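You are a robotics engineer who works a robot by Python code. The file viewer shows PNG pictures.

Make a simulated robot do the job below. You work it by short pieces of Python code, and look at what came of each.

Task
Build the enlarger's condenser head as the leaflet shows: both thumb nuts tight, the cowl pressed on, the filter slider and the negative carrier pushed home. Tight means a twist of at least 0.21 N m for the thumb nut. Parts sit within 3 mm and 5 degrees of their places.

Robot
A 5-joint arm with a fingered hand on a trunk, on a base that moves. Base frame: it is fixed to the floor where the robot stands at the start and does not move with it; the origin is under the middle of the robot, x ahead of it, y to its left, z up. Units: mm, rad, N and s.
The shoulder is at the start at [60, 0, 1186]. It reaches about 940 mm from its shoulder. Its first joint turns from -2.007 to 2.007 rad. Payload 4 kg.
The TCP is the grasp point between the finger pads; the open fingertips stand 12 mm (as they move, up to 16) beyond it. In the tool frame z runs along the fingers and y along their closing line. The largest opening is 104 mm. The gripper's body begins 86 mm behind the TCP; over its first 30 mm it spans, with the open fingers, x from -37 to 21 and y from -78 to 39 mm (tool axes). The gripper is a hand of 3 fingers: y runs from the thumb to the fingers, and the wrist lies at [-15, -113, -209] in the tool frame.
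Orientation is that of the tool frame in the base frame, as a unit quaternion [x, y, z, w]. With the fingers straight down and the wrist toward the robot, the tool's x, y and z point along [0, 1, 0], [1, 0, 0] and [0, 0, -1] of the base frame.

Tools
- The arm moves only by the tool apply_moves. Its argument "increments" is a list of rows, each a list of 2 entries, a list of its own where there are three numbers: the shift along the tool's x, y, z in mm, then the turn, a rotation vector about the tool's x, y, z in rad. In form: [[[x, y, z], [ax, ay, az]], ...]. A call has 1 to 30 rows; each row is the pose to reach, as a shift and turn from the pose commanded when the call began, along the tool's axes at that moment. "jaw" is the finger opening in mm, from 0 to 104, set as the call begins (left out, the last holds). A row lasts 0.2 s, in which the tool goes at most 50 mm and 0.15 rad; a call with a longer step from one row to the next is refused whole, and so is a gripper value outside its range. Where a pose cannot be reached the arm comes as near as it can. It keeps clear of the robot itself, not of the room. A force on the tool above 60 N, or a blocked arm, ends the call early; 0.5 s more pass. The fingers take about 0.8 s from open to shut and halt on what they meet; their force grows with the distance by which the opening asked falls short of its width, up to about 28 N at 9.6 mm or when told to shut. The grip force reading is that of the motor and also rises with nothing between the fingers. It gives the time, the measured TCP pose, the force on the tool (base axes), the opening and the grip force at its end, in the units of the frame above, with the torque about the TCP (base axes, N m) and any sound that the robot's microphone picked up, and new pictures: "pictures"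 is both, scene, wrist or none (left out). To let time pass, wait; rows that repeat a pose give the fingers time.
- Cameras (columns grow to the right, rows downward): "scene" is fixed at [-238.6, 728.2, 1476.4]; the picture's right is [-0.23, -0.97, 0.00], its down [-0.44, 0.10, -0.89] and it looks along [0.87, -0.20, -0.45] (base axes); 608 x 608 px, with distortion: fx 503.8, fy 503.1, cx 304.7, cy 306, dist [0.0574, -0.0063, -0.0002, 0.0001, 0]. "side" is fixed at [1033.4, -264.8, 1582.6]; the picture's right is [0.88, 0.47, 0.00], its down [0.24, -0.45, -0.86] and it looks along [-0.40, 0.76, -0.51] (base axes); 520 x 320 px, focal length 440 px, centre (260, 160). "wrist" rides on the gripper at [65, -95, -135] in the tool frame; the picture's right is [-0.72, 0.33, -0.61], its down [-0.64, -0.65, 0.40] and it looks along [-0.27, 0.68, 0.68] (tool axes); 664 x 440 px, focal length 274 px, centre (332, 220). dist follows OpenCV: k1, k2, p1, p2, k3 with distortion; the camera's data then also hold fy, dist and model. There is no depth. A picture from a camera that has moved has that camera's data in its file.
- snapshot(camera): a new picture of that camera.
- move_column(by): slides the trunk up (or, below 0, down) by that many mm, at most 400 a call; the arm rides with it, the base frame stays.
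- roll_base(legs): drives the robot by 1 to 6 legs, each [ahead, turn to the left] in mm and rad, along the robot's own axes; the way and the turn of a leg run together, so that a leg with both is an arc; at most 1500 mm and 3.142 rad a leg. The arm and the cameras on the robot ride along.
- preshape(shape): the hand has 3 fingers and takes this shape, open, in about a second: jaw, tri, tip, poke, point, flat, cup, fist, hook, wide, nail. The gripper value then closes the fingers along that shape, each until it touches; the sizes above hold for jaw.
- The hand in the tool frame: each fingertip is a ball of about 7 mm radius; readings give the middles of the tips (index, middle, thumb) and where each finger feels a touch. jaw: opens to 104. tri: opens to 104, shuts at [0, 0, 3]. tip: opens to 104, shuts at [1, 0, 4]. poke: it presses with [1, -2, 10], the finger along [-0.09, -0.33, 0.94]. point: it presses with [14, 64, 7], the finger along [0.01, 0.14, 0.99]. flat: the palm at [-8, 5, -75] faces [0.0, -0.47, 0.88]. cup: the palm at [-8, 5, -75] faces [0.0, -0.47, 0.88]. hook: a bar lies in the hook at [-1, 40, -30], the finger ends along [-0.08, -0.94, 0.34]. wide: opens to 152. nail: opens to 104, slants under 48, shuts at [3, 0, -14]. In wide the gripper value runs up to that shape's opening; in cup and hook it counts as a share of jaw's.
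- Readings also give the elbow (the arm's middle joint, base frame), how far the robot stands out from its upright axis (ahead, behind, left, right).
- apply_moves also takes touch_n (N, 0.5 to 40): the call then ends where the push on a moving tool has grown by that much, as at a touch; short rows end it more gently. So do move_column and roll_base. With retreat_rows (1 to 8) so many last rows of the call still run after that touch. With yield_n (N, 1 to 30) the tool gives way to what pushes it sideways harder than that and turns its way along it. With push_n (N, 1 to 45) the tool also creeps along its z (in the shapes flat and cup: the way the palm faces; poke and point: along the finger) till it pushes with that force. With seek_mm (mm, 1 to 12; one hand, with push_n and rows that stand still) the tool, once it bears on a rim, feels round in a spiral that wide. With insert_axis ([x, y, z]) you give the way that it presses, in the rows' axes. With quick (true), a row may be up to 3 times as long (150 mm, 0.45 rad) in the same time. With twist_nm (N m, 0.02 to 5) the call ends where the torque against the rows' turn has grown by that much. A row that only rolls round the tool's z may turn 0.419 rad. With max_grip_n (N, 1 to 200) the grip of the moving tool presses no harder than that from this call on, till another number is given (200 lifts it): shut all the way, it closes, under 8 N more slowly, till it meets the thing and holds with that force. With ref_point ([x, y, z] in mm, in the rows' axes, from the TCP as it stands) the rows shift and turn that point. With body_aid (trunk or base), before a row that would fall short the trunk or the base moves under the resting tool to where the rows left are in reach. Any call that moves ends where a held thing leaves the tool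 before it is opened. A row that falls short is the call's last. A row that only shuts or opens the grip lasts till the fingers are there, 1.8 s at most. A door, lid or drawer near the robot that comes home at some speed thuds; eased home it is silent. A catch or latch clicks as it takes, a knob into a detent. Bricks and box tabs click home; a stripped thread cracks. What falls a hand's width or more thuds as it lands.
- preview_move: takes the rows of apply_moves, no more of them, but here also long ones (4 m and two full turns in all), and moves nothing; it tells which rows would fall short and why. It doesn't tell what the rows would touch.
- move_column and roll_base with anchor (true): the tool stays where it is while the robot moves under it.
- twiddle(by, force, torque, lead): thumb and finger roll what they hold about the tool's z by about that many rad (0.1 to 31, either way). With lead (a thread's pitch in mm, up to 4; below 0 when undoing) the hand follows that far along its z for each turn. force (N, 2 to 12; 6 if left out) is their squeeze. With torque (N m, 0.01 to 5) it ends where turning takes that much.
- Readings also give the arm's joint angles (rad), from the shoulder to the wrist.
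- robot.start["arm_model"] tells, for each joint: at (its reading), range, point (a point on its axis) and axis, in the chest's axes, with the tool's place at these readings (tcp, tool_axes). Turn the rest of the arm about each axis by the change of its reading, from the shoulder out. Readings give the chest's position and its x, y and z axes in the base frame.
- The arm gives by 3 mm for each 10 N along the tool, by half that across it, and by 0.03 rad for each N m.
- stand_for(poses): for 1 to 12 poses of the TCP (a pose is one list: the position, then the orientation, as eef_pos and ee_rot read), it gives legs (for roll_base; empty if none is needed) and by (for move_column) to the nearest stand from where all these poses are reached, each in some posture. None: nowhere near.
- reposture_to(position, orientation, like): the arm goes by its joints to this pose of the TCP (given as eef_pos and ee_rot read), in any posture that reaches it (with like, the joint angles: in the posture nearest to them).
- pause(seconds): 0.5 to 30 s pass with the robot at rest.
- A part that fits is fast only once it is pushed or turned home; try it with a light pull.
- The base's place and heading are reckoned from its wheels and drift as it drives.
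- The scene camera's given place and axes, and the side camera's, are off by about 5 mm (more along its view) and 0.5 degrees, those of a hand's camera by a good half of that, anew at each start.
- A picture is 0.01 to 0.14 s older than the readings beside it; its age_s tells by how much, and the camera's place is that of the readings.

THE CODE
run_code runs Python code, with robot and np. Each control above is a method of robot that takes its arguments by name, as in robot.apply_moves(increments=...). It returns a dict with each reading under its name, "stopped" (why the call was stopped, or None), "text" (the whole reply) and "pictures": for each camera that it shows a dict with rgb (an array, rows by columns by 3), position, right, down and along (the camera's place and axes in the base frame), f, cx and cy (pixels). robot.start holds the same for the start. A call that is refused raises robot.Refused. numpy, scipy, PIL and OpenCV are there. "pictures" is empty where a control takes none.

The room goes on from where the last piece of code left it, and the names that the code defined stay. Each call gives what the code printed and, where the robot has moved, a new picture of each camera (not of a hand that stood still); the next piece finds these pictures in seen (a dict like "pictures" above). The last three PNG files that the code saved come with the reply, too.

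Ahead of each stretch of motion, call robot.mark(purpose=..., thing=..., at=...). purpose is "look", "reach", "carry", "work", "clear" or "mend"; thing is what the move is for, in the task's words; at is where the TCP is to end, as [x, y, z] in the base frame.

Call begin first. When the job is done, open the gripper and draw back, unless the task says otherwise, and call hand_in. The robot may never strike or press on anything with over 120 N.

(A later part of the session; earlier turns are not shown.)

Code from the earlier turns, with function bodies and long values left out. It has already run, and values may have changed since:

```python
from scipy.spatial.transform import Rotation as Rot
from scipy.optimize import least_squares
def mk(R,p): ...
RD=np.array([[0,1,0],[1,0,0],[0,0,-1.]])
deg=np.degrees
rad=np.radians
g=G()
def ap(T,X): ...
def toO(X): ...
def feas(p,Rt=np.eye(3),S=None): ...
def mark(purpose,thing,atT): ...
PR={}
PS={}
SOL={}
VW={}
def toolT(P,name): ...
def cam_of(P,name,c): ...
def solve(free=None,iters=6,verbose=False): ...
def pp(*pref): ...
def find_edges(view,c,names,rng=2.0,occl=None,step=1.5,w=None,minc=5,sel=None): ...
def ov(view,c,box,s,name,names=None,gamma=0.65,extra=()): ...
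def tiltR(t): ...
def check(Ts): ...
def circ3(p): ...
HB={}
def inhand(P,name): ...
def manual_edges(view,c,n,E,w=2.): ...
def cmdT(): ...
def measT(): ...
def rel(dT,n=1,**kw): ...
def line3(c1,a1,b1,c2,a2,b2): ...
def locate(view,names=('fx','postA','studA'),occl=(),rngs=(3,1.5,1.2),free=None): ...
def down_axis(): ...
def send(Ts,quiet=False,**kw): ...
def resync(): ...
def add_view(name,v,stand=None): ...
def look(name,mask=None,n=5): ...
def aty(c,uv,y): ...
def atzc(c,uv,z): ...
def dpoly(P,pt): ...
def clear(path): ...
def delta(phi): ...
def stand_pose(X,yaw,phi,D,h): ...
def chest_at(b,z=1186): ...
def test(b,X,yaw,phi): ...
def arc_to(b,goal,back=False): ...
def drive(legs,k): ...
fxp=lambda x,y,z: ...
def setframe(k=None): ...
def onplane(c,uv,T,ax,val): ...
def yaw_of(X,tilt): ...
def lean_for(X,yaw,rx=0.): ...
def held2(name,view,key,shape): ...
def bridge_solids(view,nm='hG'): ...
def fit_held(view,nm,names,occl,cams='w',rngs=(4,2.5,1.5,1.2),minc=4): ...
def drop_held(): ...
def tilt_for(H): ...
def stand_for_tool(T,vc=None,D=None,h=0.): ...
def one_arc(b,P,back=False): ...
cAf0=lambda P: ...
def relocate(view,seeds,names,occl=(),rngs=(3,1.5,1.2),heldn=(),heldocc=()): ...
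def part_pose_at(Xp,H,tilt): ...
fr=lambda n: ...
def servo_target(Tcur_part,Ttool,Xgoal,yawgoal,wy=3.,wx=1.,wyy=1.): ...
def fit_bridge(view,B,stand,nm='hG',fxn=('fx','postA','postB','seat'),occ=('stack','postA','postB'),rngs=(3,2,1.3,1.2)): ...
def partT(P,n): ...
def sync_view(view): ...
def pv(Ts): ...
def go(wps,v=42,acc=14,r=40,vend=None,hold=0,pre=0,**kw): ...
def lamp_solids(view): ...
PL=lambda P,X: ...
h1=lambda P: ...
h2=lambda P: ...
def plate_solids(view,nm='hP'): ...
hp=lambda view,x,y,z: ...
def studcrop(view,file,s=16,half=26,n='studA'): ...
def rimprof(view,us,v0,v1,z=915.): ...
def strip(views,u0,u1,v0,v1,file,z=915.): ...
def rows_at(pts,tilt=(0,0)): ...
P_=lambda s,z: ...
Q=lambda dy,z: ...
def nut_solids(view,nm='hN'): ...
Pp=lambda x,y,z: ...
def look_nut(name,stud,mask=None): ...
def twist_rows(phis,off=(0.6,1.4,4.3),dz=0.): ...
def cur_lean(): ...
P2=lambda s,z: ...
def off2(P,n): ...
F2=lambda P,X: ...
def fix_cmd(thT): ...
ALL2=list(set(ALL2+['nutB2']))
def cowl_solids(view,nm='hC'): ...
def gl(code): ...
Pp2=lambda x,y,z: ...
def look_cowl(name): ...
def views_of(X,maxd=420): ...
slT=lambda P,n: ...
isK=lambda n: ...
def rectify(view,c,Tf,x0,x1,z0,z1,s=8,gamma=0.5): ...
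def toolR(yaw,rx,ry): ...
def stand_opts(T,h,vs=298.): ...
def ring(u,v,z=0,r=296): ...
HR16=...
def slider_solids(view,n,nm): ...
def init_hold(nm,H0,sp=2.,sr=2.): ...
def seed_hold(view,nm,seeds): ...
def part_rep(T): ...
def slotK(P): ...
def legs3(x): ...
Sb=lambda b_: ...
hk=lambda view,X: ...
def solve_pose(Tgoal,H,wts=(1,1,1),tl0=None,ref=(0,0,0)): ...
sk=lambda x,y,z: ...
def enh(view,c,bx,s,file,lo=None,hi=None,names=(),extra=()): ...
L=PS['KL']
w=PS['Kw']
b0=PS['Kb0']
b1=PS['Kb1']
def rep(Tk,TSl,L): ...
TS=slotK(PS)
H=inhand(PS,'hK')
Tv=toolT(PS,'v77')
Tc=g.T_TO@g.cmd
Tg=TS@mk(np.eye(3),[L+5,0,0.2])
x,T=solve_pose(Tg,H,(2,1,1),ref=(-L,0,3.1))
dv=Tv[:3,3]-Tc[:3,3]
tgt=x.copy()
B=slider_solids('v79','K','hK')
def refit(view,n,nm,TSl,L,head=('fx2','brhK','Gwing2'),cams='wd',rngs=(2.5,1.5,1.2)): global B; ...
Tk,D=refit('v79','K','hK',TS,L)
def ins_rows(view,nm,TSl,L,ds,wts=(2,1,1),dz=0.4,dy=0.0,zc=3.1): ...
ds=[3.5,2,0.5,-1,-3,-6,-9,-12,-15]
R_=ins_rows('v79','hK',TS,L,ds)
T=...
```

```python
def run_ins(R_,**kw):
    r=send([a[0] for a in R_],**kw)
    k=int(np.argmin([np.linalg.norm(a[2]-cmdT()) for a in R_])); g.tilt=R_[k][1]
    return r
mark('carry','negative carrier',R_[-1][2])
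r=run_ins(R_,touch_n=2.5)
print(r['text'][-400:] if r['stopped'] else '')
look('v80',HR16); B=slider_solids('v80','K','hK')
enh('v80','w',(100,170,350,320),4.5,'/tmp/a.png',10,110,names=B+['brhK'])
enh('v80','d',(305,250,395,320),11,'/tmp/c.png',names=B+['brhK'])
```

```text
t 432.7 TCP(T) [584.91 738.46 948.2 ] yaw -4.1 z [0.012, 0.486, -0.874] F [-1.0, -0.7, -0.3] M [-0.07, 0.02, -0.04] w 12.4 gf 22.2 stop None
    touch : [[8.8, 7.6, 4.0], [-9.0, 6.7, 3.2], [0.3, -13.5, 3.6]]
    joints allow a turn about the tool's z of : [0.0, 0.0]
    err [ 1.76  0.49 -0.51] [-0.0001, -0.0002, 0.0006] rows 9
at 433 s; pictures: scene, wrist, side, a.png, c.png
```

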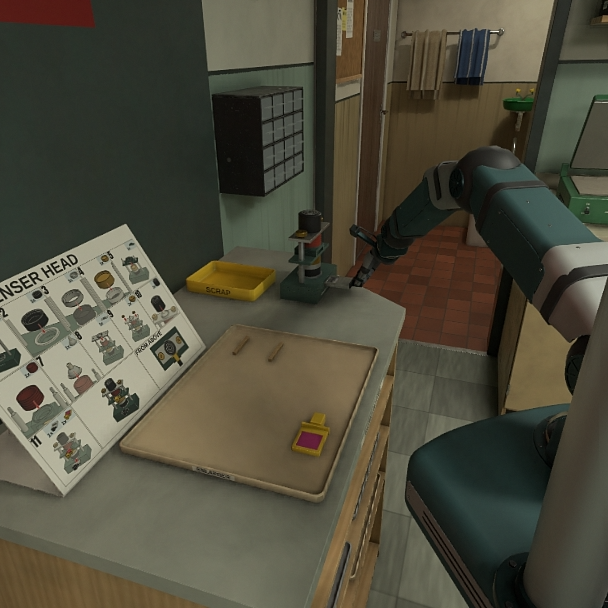

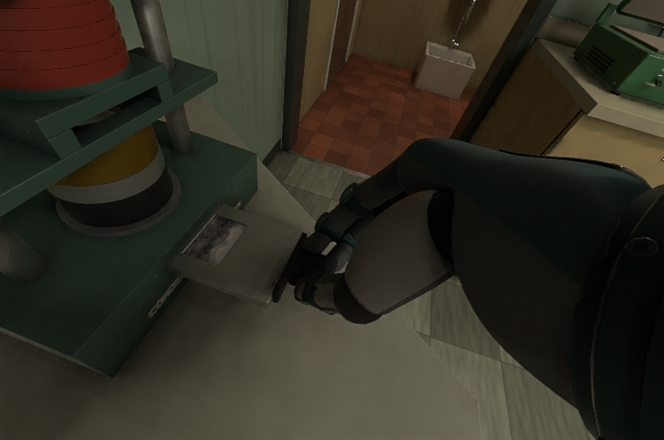

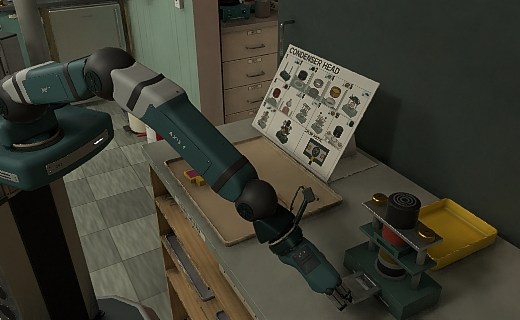

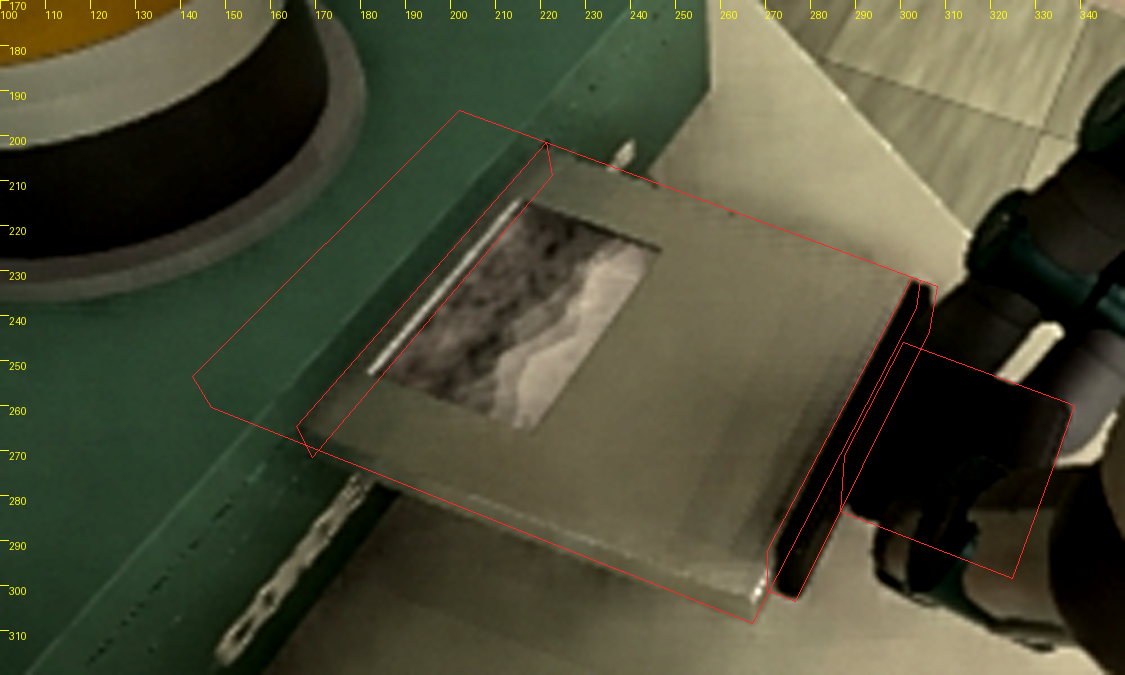

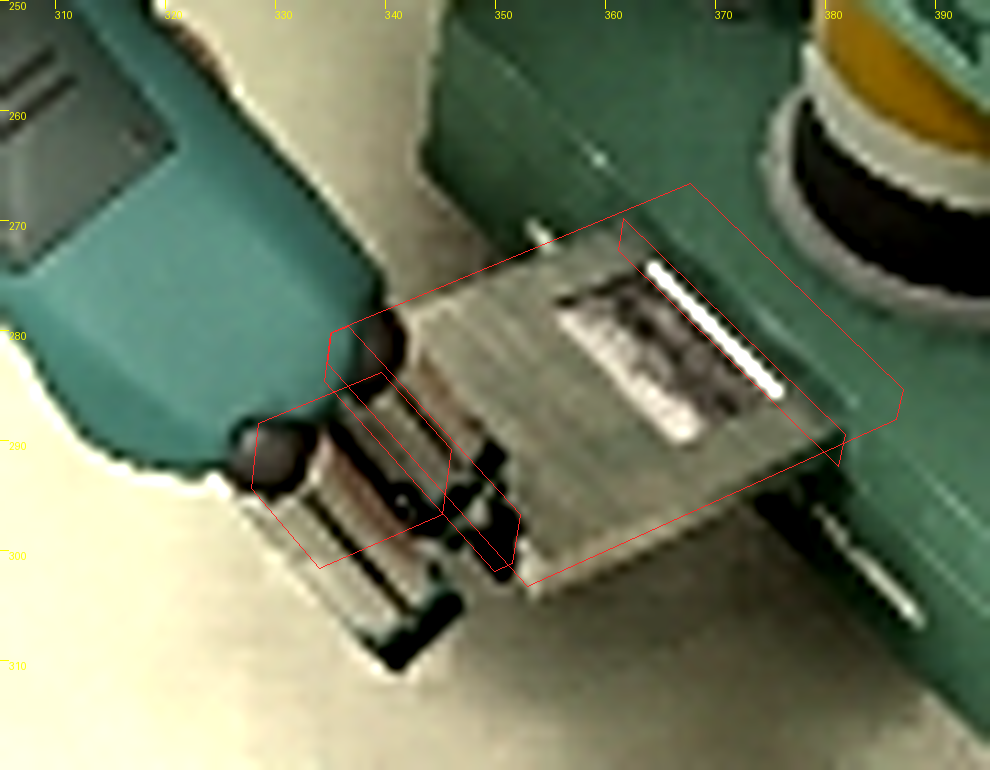

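```python
for n in ['fx2','Gwing2','Gblock2','Pwing2']:
    X=SOL[n](PS); print(n,np.round(X.min(0),1),np.round(X.max(0),1))
ds=list(np.arange(-19,-82,-4.0))
R2=ins_rows('v79','hK',TS,L,ds)  # note: uses current cmd vs v79 -> recompute properly below
def ins_rows2(dv,nm,TSl,L,ds,wts=(2,1,1),dz=0.4,dy=0.0,zc=3.1):
    H=inhand(PS,nm); out=[]; tl=None
    for d in ds:
        x,T=solve_pose(TSl@mk(np.eye(3),[L+d,dy,dz]),H,wts,tl0=g.tilt if tl is None else tl,ref=(-L,0,zc)); tl=x[3:]
        out.append((feas(toO(x[:3]-dv),tiltR(tl)),tl.copy(),x[:3]-dv,T))
    return out
Tv=toolT(PS,'v80'); print(Tv[:3,3],cmdT())
R2=ins_rows2(np.array([0.5,0.3,0.4]),'hK',TS,L,ds)
for d,a in zip(ds,R2):
    TT=g.T_TO@a[0]; print(d,np.round(a[2],1),np.round(deg(a[1]),1),'cam',np.round(ap(TT,[65,-95,-135]),0),end=' '); rep(a[3],TS,L)
```

```text
fx2 [502.7 823.2 901.5] [673.5 926.9 944.8]
Gwing2 [ 512.4  844.7 1000.6] [ 664.   906.1 1007.8]
Gblock2 [ 555.   845.8 1007.1] [ 621.4  905.2 1025.5]
Pwing2 [ 511.9  843.3 1059.6] [ 663.5  905.8 1065.9]
[585.7  737.28 948.25] [584.31 737.21 946.91]
-19.0 [586.2 741.2 945.5] [ 1.7 29.1] cam [ 495.  739. 1097.] origin [62.4 -1.   1.3] nose [-19.   -0.    0.4] rotvec(roll,pitch,yaw) [ 0.1 -0.6 -0.7]
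-23.0 [586.5 745.2 945.3] [ 1.7 29.3] cam [ 495.  742. 1097.] origin [58.4 -0.8  1.1] nose [-23.   -0.    0.4] rotvec(roll,pitch,yaw) [ 0.1 -0.5 -0.6]
-27.0 [586.8 749.2 945.1] [ 1.7 29.4] cam [ 495.  745. 1097.] origin [54.4 -0.6  0.9] nose [-27.   -0.    0.4] rotvec(roll,pitch,yaw) [ 0.1 -0.4 -0.5]
-31.0 [587.2 753.1 944.9] [ 1.8 29.5] cam [ 496.  749. 1097.] origin [50.4 -0.5  0.8] nose [-31.   -0.    0.4] rotvec(roll,pitch,yaw) [ 0.  -0.3 -0.3]
-35.0 [587.5 757.1 944.7] [ 1.8 29.6] cam [ 496.  752. 1097.] origin [46.4 -0.3  0.6] nose [-35.   -0.    0.4] rotvec(roll,pitch,yaw) [ 0.  -0.2 -0.2]
-39.0 [587.9 761.1 944.5] [ 1.8 29.7] cam [ 497.  756. 1097.] origin [42.4 -0.1  0.5] nose [-39.   -0.    0.4] rotvec(roll,pitch,yaw) [ 0.  -0.1 -0.1]
-43.0 [588.2 765.1 944.3] [ 1.8 29.8] cam [ 497.  759. 1096.] origin [38.4  0.1  0.3] nose [-43.    0.    0.4] rotvec(roll,pitch,yaw) [-0.   0.1  0.1]
-47.0 [588.5 769.  944.1] [ 1.9 29.9] cam [ 497.  763. 1096.] origin [34.4  0.3  0.2] nose [-47.    0.    0.4] rotvec(roll,pitch,yaw) [-0.   0.2  0.2]
-51.0 [588.9 773.  943.9] [ 1.9 30. ] cam [ 498.  766. 1096.] origin [30.3  0.5  0. ] nose [-51.    0.    0.4] rotvec(roll,pitch,yaw) [-0.   0.3  0.3]
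-55.0 [589.2 777.  943.8] [ 1.9 30.1] cam [ 498.  770. 1096.] origin [26.3  0.6 -0.1] nose [-55.    0.    0.4] rotvec(roll,pitch,yaw) [-0.1  0.4  0.4]
-59.0 [589.5 781.  943.6] [ 1.9 30.2] cam [ 499.  773. 1096.] origin [22.3  0.8 -0.3] nose [-59.    0.    0.4] rotvec(roll,pitch,yaw) [-0.1  0.5  0.6]
-63.0 [589.9 785.  943.4] [ 2.  30.3] cam [ 499.  777. 1095.] origin [18.3  1.  -0.4] nose [-63.    0.    0.4] rotvec(roll,pitch,yaw) [-0.1  0.6  0.7]
-67.0 [590.2 789.  943.2] [ 2.  30.4] cam [ 499.  780. 1095.] origin [14.3  1.2 -0.6] nose [-67.    0.    0.4] rotvec(roll,pitch,yaw) [-0.1  0.7  0.8]
-71.0 [590.5 792.9 943. ] [ 2.  30.5] cam [ 500.  784. 1095.] origin [10.3  1.3 -0.7] nose [-71.    0.    0.4] rotvec(roll,pitch,yaw) [-0.1  0.8  1. ]
-75.0 [590.9 796.9 942.8] [ 2.  30.6] cam [ 500.  787. 1095.] origin [ 6.3  1.5 -0.8] nose [-75.    0.    0.4] rotvec(roll,pitch,yaw) [-0.1  0.9  1.1]
-79.0 [591.2 800.9 942.7] [ 2.1 30.7] cam [ 500.  791. 1095.] origin [ 2.3  1.7 -1. ] nose [-79.    0.    0.4] rotvec(roll,pitch,yaw) [-0.2  1.   1.2]
at 433 s; pictures: none, as the robot has not moved
```

```python
def ins_rows3(dv,nm,TSl,L,ds,wts=(2,1,1),dz=0.3,dy=0.0,zc=3.1):
    H=inhand(PS,nm); out=[]; tl=None
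    for d in ds:
        x,T=solve_pose(TSl@mk(np.eye(3),[L+d,dy,dz]),H,wts,tl0=g.tilt if tl is None else tl,ref=(-L-min(d,0)*0.9,0,zc)); tl=x[3:]
        out.append((feas(toO(x[:3]-dv),tiltR(tl)),tl.copy(),x[:3]-dv,T))
    return out
ds=list(np.linspace(-19,-78,15))
R2=ins_rows3(np.array([0.8,0.3,0.8]),'hK',TS,L,ds)
print(np.round(R2[0][2],1),np.round(R2[-1][2],1)); print(pv([a[0] for a in R2])[:80])
mark('work','negative carrier',R2[-1][2])
r=run_ins(R2,touch_n=5,max_grip_n=12)
print(r['text'][-400:] if r['stopped'] else '')
look('v81',HR16); B=slider_solids('v81','K','hK')
enh('v81','w',(150,170,400,340),4.5,'/tmp/a.png',10,110,names=B[1:]+['brhK'])
enh('v81','d',(325,240,415,320),11,'/tmp/c.png',names=B[1:]+['brhK','fx2'])
```

```text
[586.1 741.2 944.8] [589.4 799.9 943.3]
every row is in reach
t 436.3 TCP(T) [590.03 792.3  946.1 ] yaw -2.2 z [-0.005, 0.508, -0.861] F [-1.3, 1.0, 0.5] M [0.03, 0.04, -0.01] w 13.1 gf 12.4 stop stopped in row 15: the force on the tool changed by as much as was asked; the commanded pose now lies on the row's line, as far along as the tool got
    touch : [[8.7, 5.9, 3.3], [-9.4, 5.5, 2.4], [0.8, -13.9, 3.6]]
    joints allow a turn about the tool's z of : [0.0, 0.0]
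    stopped in row 15 : the force on the tool changed by as much as was asked; the commanded pose now lies on the row's line, as far along as the tool got
    err [-5.1   0.83 -6.28] [-0.0036, -0.0041, 0.0015] rows 15
ravel left (down, up): [-699.0, 291.0]
robot x, y, heading: [24.2, 300.3, 0.138]
stands out: [913.0, 286.0, 326.0, 326.0]
chest position: [25.6, 300.3, 1186.3]
chest axes: [[0.9903, 0.1391, 0.0001], [-0.1391, 0.9903, -0.0003], [-0.0001, 0.0003, 1.0]]
stopped in row 15: the force on the tool changed by as much as was asked; the commanded pose now lies on the row's line, as far along as the tool got
at 436 s; pictures: scene, wrist, side, a.png, c.png
```

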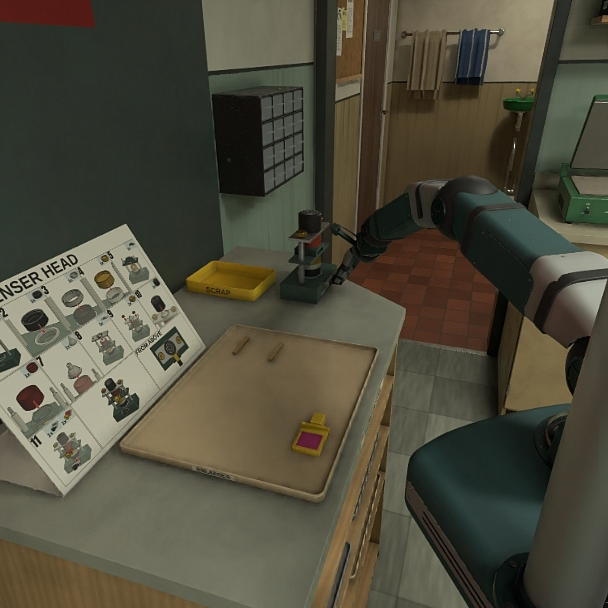

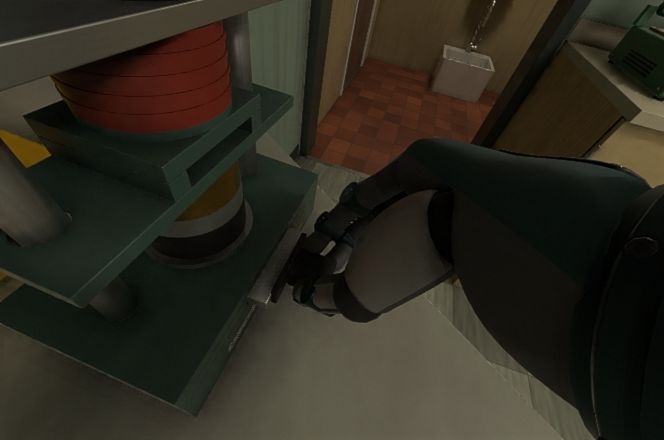

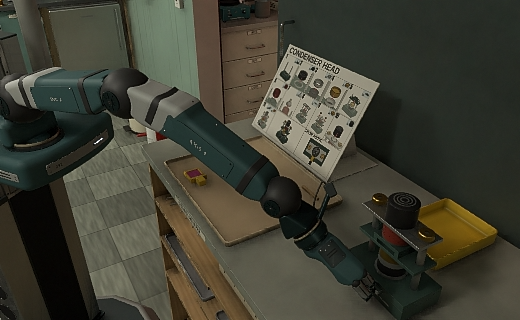

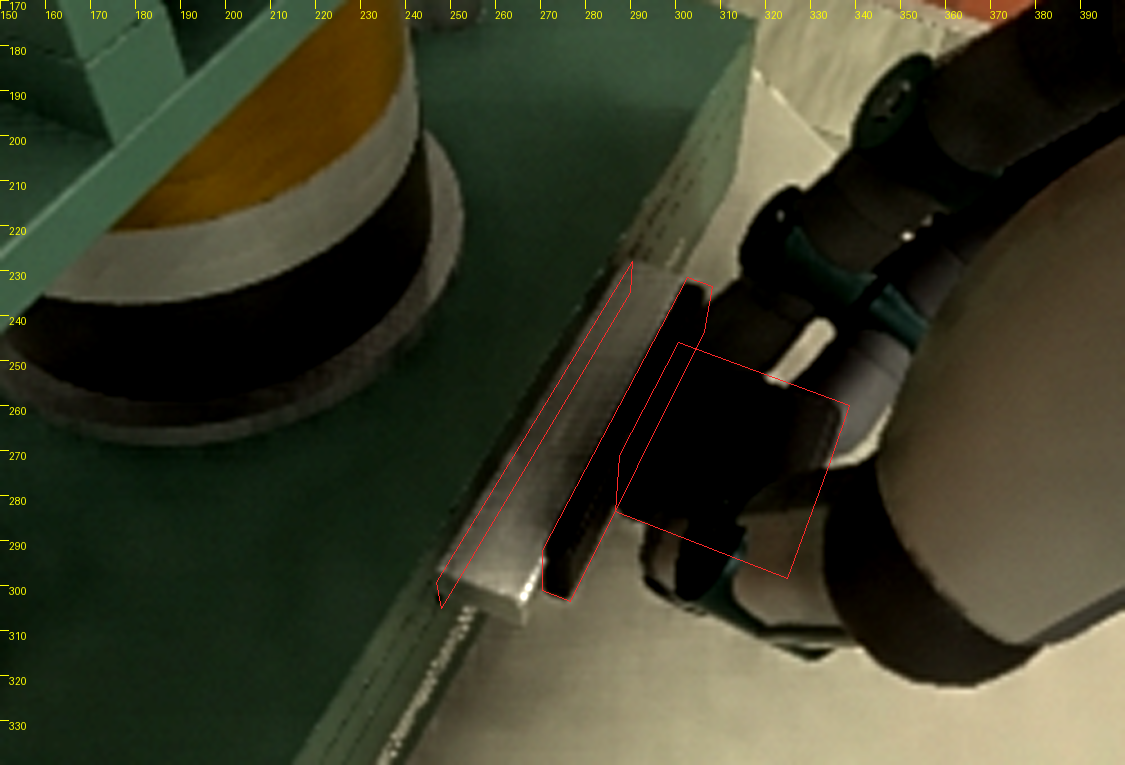

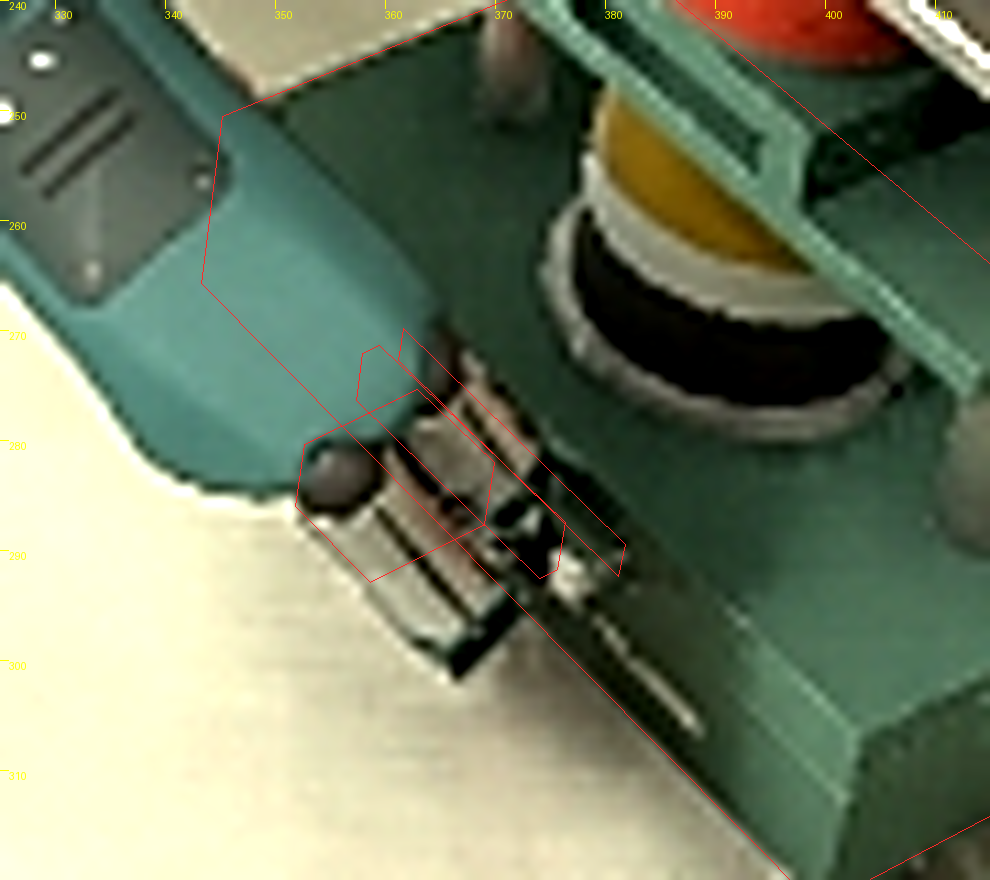

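```python
print(r['text'])
k=8; fr=lambda q:q in(f'o{k}u',f'o{k}v',f'o{k}a') or q.startswith('nv81_')
ov('v81','s',(270,190,400,320),7,'/tmp/a.png',['fx2','Pwing2','Gwing2'])
ov('v81','d',(290,160,450,320),6,'/tmp/b.png',['fx2','Pwing2','Gwing2'])
ov('v81','w',(0,0,400,440),2.2,'/tmp/c.png',['fx2','Pwing2','Gwing2','Gblock2','brhK'],gamma=0.5)
```

```text
time_s: 436.3
eef_pos: [900.8, 401.4, 946.1]
ee_rot: [0.841, 0.473, 0.222, -0.142]
ft_force: [-1.3, 1.0, 0.5]
torque: [0.03, 0.04, -0.01]
gripper_width: 13.1
grip_force: 12.4
shape: tri
fingertips: [[8.6, 9.7, 4.6], [-9.7, 10.9, 3.7], [0.2, -19.5, 2.6]]
touch: [[8.7, 5.9, 3.3], [-9.4, 5.5, 2.4], [0.8, -13.9, 3.6]]
joint angles: [0.07, 1.246, 0.0, 0.827, 0.0, 0.281, 0.798]
elbow: [418.4, 330.6, 1257.4]
joints allow a turn about the tool's z of: [0.0, 0.0]
trunk travel left (down, up): [-699.0, 291.0]
robot x, y, heading: [24.2, 300.3, 0.138]
stands out: [913.0, 286.0, 326.0, 326.0]
chest position: [25.6, 300.3, 1186.3]
chest axes: [[0.9903, 0.1391, 0.0001], [-0.1391, 0.9903, -0.0003], [-0.0001, 0.0003, 1.0]]
stopped in row 15: the force on the tool changed by as much as was asked; the commanded pose now lies on the row's line, as far along as the tool got
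at 436 s; pictures: a.png, b.png, c.png
```

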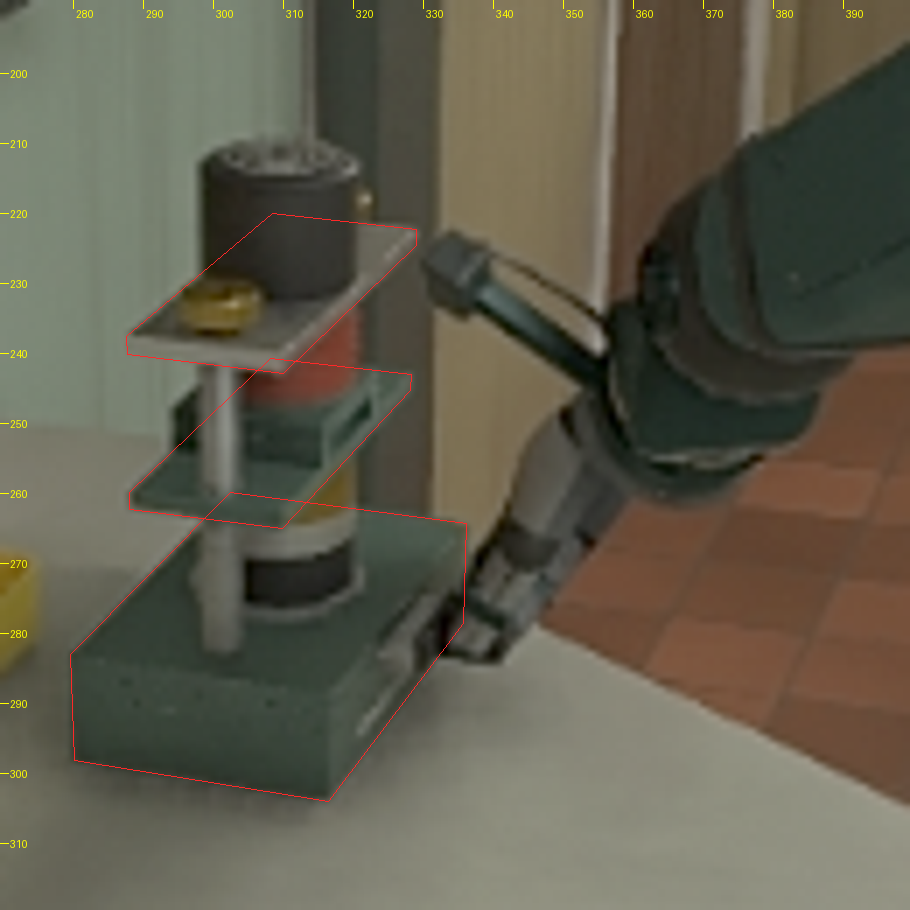

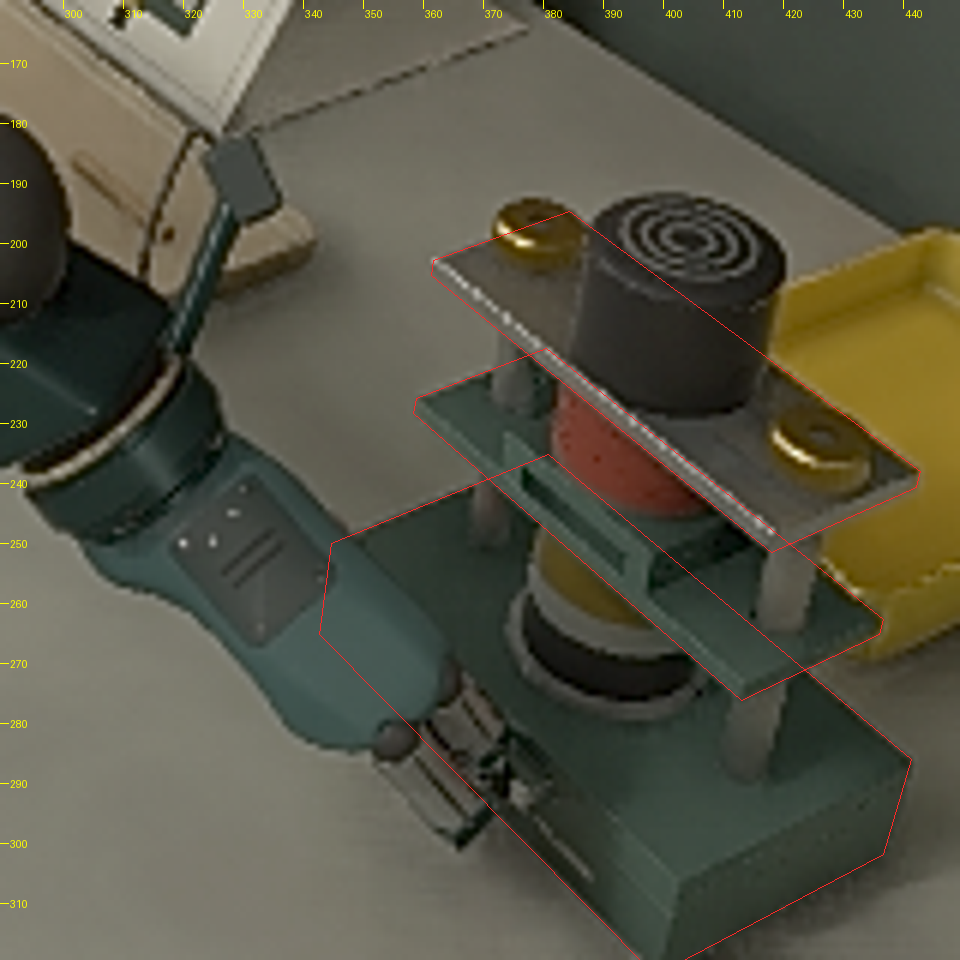

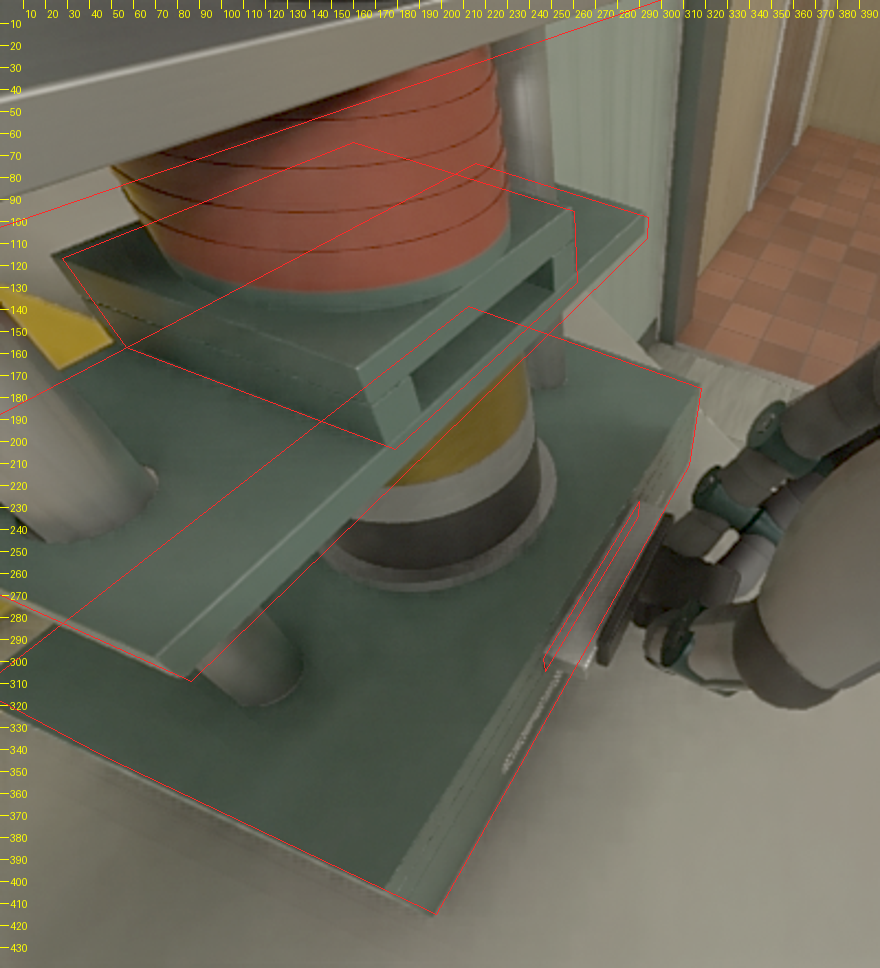

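```python
B=slider_solids('v81','K','hK'); drop_held()
for rg in (4,2.5,1.5):
    c=find_edges('v81','w',['fx2','Gwing2','Gblock2'],rng=rg,minc=3,occl=ALL2+B+['fx2']); solve(iters=3,free=fr)
print(c); setframe(8); pp('nv81')
for q in ('x','y','z','rx','ry','rz'): PR['hK'+q][0]=PS['hK'+q]
Tk=fit_held('v81','hK',B[1:],B+ALL2,cams='w',rngs=(2,1.5,1.2),minc=3); rep(Tk,TS,L)
print(toolT(PS,'v81')[:3,3],cmdT())
enh('v81','w',(220,200,360,330),7,'/tmp/a.png',5,90,names=B+['brhK','fx2'])
```

```text
{'fx2': 286, 'Gwing2': 275, 'Gblock2': 237}
base [-129.7   284.14] 36.63 clear 326

hKx=11.11(0.29)  hKy=-3.33(0.64)  hKz=25.04(0.73)  hKrx=-1.69(2.32)  hKry=-5.56(0.66)  hKrz=-3.36(0.40)
[[-0.008, 1.0, 0.005, 587.952], [-0.999, -0.008, -0.032, 814.385], [-0.032, -0.006, 0.999, 928.522], [0.0, 0.0, 0.0, 1.0]]
origin [11.   1.4 -0.8] nose [-70.3   0.    1.8] rotvec(roll,pitch,yaw) [-0.3  1.8  1. ]
[590.8  791.98 944.37] [590.01 792.3  946.1 ]
at 436 s; pictures: a.png
```

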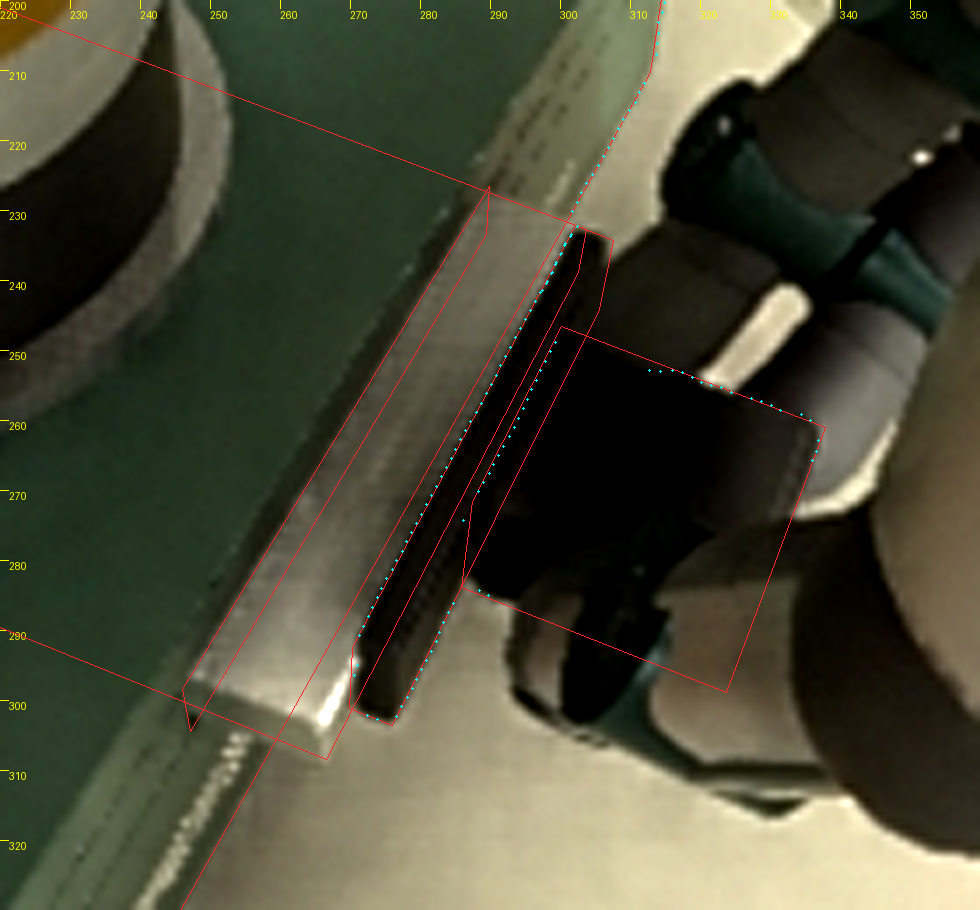

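```python
H79=mk(HB.get('hK',RD.T)@Rot.from_rotvec(rad([-1.45,-6.70,-3.49])).as_matrix(),[11.07,-3.5,23.86])
T79=toolT(PS,'v79')@H79; cam=cam_of(PS,'v79','w')
def on_part(cam,Tp,pxl,z):
    sol=least_squares(lambda q:cam.proj(np.atleast_2d(ap(Tp,[q[0],q[1],z])))[0]-np.array(pxl),[-40,0]); return np.round(sol.x,1)
for p in [(181.5,250.5),(216.5,212.5),(247.5,224.5),(217,264.5)]: print(p,on_part(cam,T79,p,b1))
print('fxw',PS['fxw'])
```

```text
(181.5, 250.5) [-63.4 -17.8]
(216.5, 212.5) [-62.7  18.1]
(247.5, 224.5) [-38.5  17.7]
(217, 264.5) [-38.9 -17.8]
fxw 49.713424976435945
at 436 s; pictures: none, as the robot has not moved
```

```python
dirT=-TS[:3,0]; Tc=g.T_TO@g.cmd
ax=Tc[:3,:3].T@dirT; print(ax)
mark('work','negative carrier',cmdT()+dirT*10)
pts_=[dirT*d+np.array([-0.4,0,0])*min(1,d/3) for d in np.arange(1,12.1,1.0)]
r=rel(pts_,touch_n=8)
print(r['text'][-300:])
look('v82',HR16); B=slider_solids('v82','K','hK')
enh('v82','w',(220,200,360,330),7,'/tmp/a.png',5,90,names=B[1:]+['brhK','fx2'])
ov('v82','d',(290,160,450,320),6,'/tmp/b.png',['fx2','Pwing2','Gwing2'])
```

```text
[ 0.86 -0.01  0.51]
t 439.0 TCP(T) [589.77 802.53 945.  ] yaw -1.7 z [-0.011, 0.509, -0.861] F [-2.1, -0.7, 1.1] M [-0.02, -0.01, -0.04] w 13.1 gf 12.7 stop None
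    touch : [[10.0, 6.6, 6.4], [-8.9, 7.1, 3.3], [-0.2, -14.5, 3.3]]
    joints allow a turn about the tool's z of : [0.0, 0.0]
    err [-2.08 -0.06  0.06] [-0.0005, 0.0003, 0.0025] rows 12
llow a turn about the tool's z of: [0.0, 0.0]
trunk travel left (down, up): [-699.0, 291.0]
robot x, y, heading: [24.1, 300.3, 0.138]
stands out: [919.0, 286.0, 326.0, 326.0]
chest position: [25.2, 299.8, 1186.3]
chest axes: [[0.9903, 0.1387, 0.0005], [-0.1387, 0.9903, 0.0], [-0.0005, -0.0001, 1.0]]
at 439 s; pictures: scene, wrist, side, a.png, b.png
```

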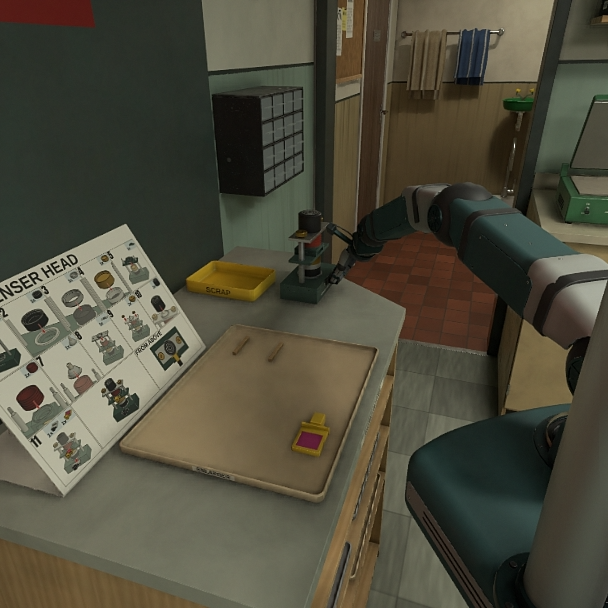

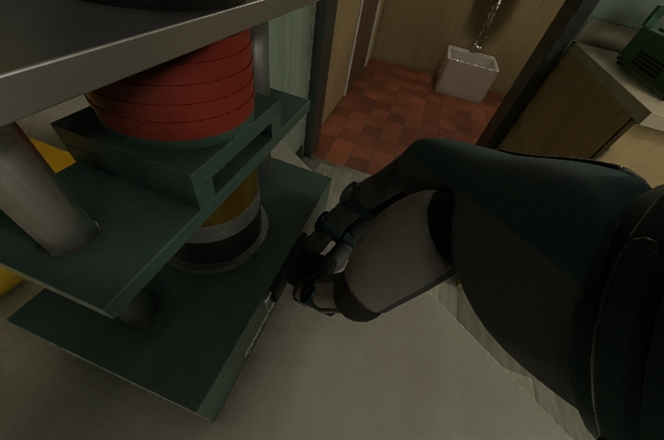

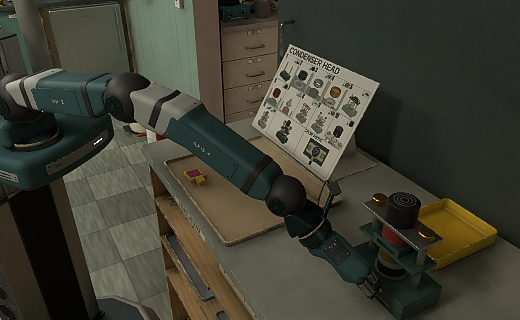

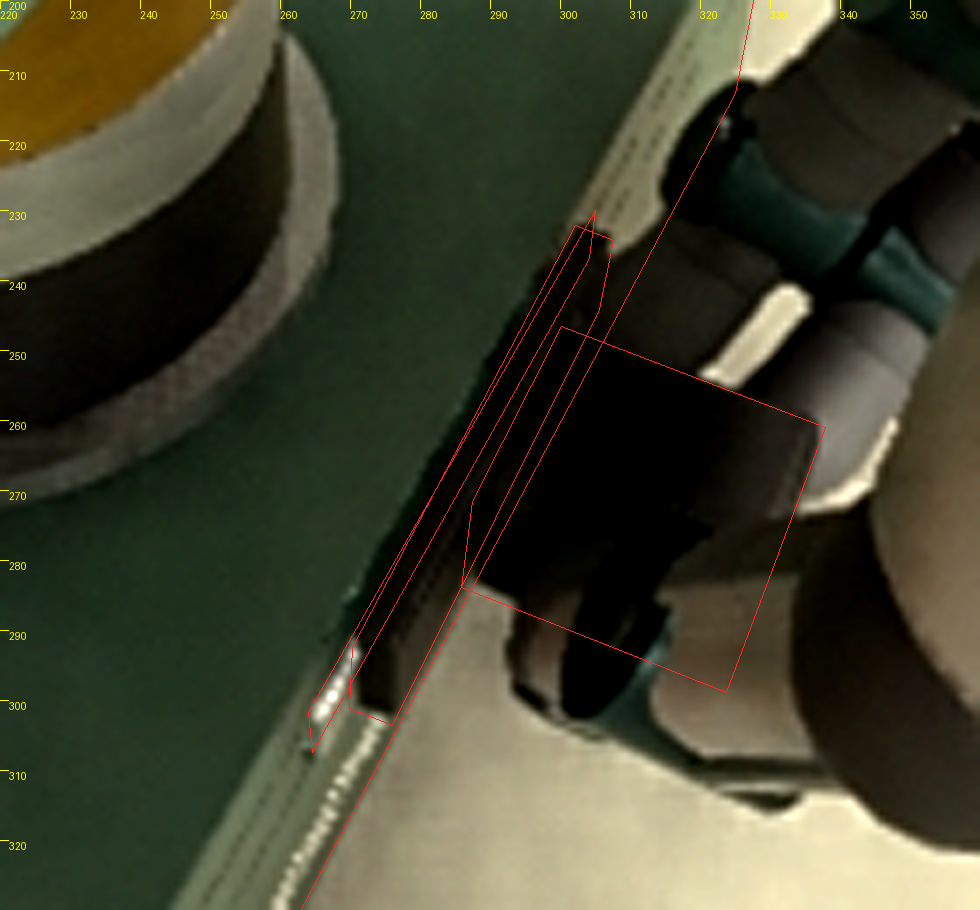

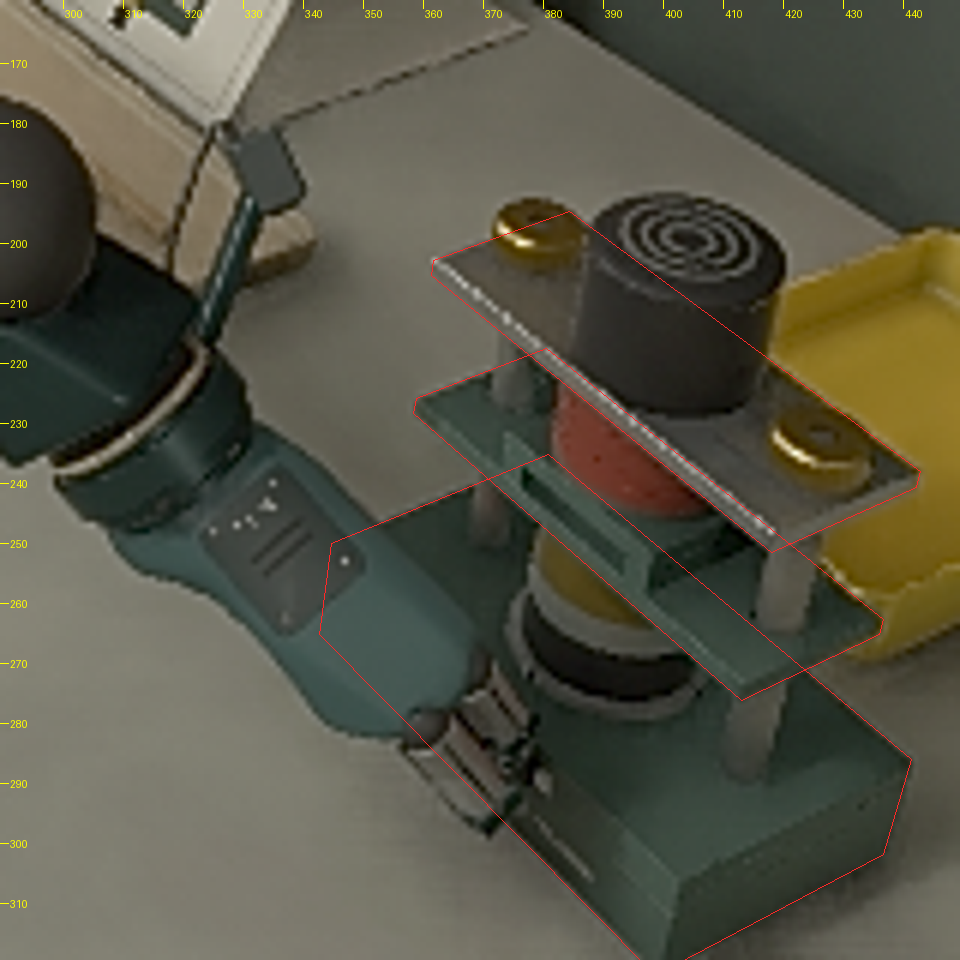

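```python
pts_=[dirT*d for d in np.arange(0.6,4.3,0.6)]
r=rel(pts_,touch_n=4.5)
print(r['text'][-300:])
Fo=np.array(r['ft_force']); print('F in T',g.T_TO[:3,:3]@Fo)
look('v83',HR16); B=slider_solids('v83','K','hK')
enh('v83','w',(220,200,360,330),7,'/tmp/a.png',5,90,names=[])
ov('v83','d',(290,160,450,320),6,'/tmp/b.png',['fx2','Pwing2','Gwing2'])
```

```text
t 440.7 TCP(T) [589.81 802.89 945.2 ] yaw -1.7 z [-0.011, 0.509, -0.861] F [-2.2, -3.2, 1.2] M [-0.02, -0.04, -0.07] w 13.1 gf 12.3 stop stopped in row 6: the force on the tool changed by as much as was asked; the commanded pose now lies on the row's line, as far along as the tool got
    touch : [[10.5, 7.5, 8.3], [-8.7, 6.2, 3.3], [0.0, -14.0, 3.0]]
    joints allow a turn about the tool's z of : [0.0, 0.0]
    stopped in row 6 : the force on the tool changed by as much as was asked; the commanded pose now lies on the row's line, as far along as the tool got
    err [-5.28 -0.06 -2.07] [-0.0026, 0.0004, 0.0061] rows 7
, 286.0, 326.0, 326.0]
chest position: [25.3, 299.7, 1186.3]
chest axes: [[0.9903, 0.1387, 0.0004], [-0.1387, 0.9903, 0.0002], [-0.0004, -0.0002, 1.0]]
stopped in row 6: the force on the tool changed by as much as was asked; the commanded pose now lies on the row's line, as far along as the tool got
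F in T [-0.4  -3.86  1.2 ]
at 441 s; pictures: scene, wrist, side, a.png, b.png
```

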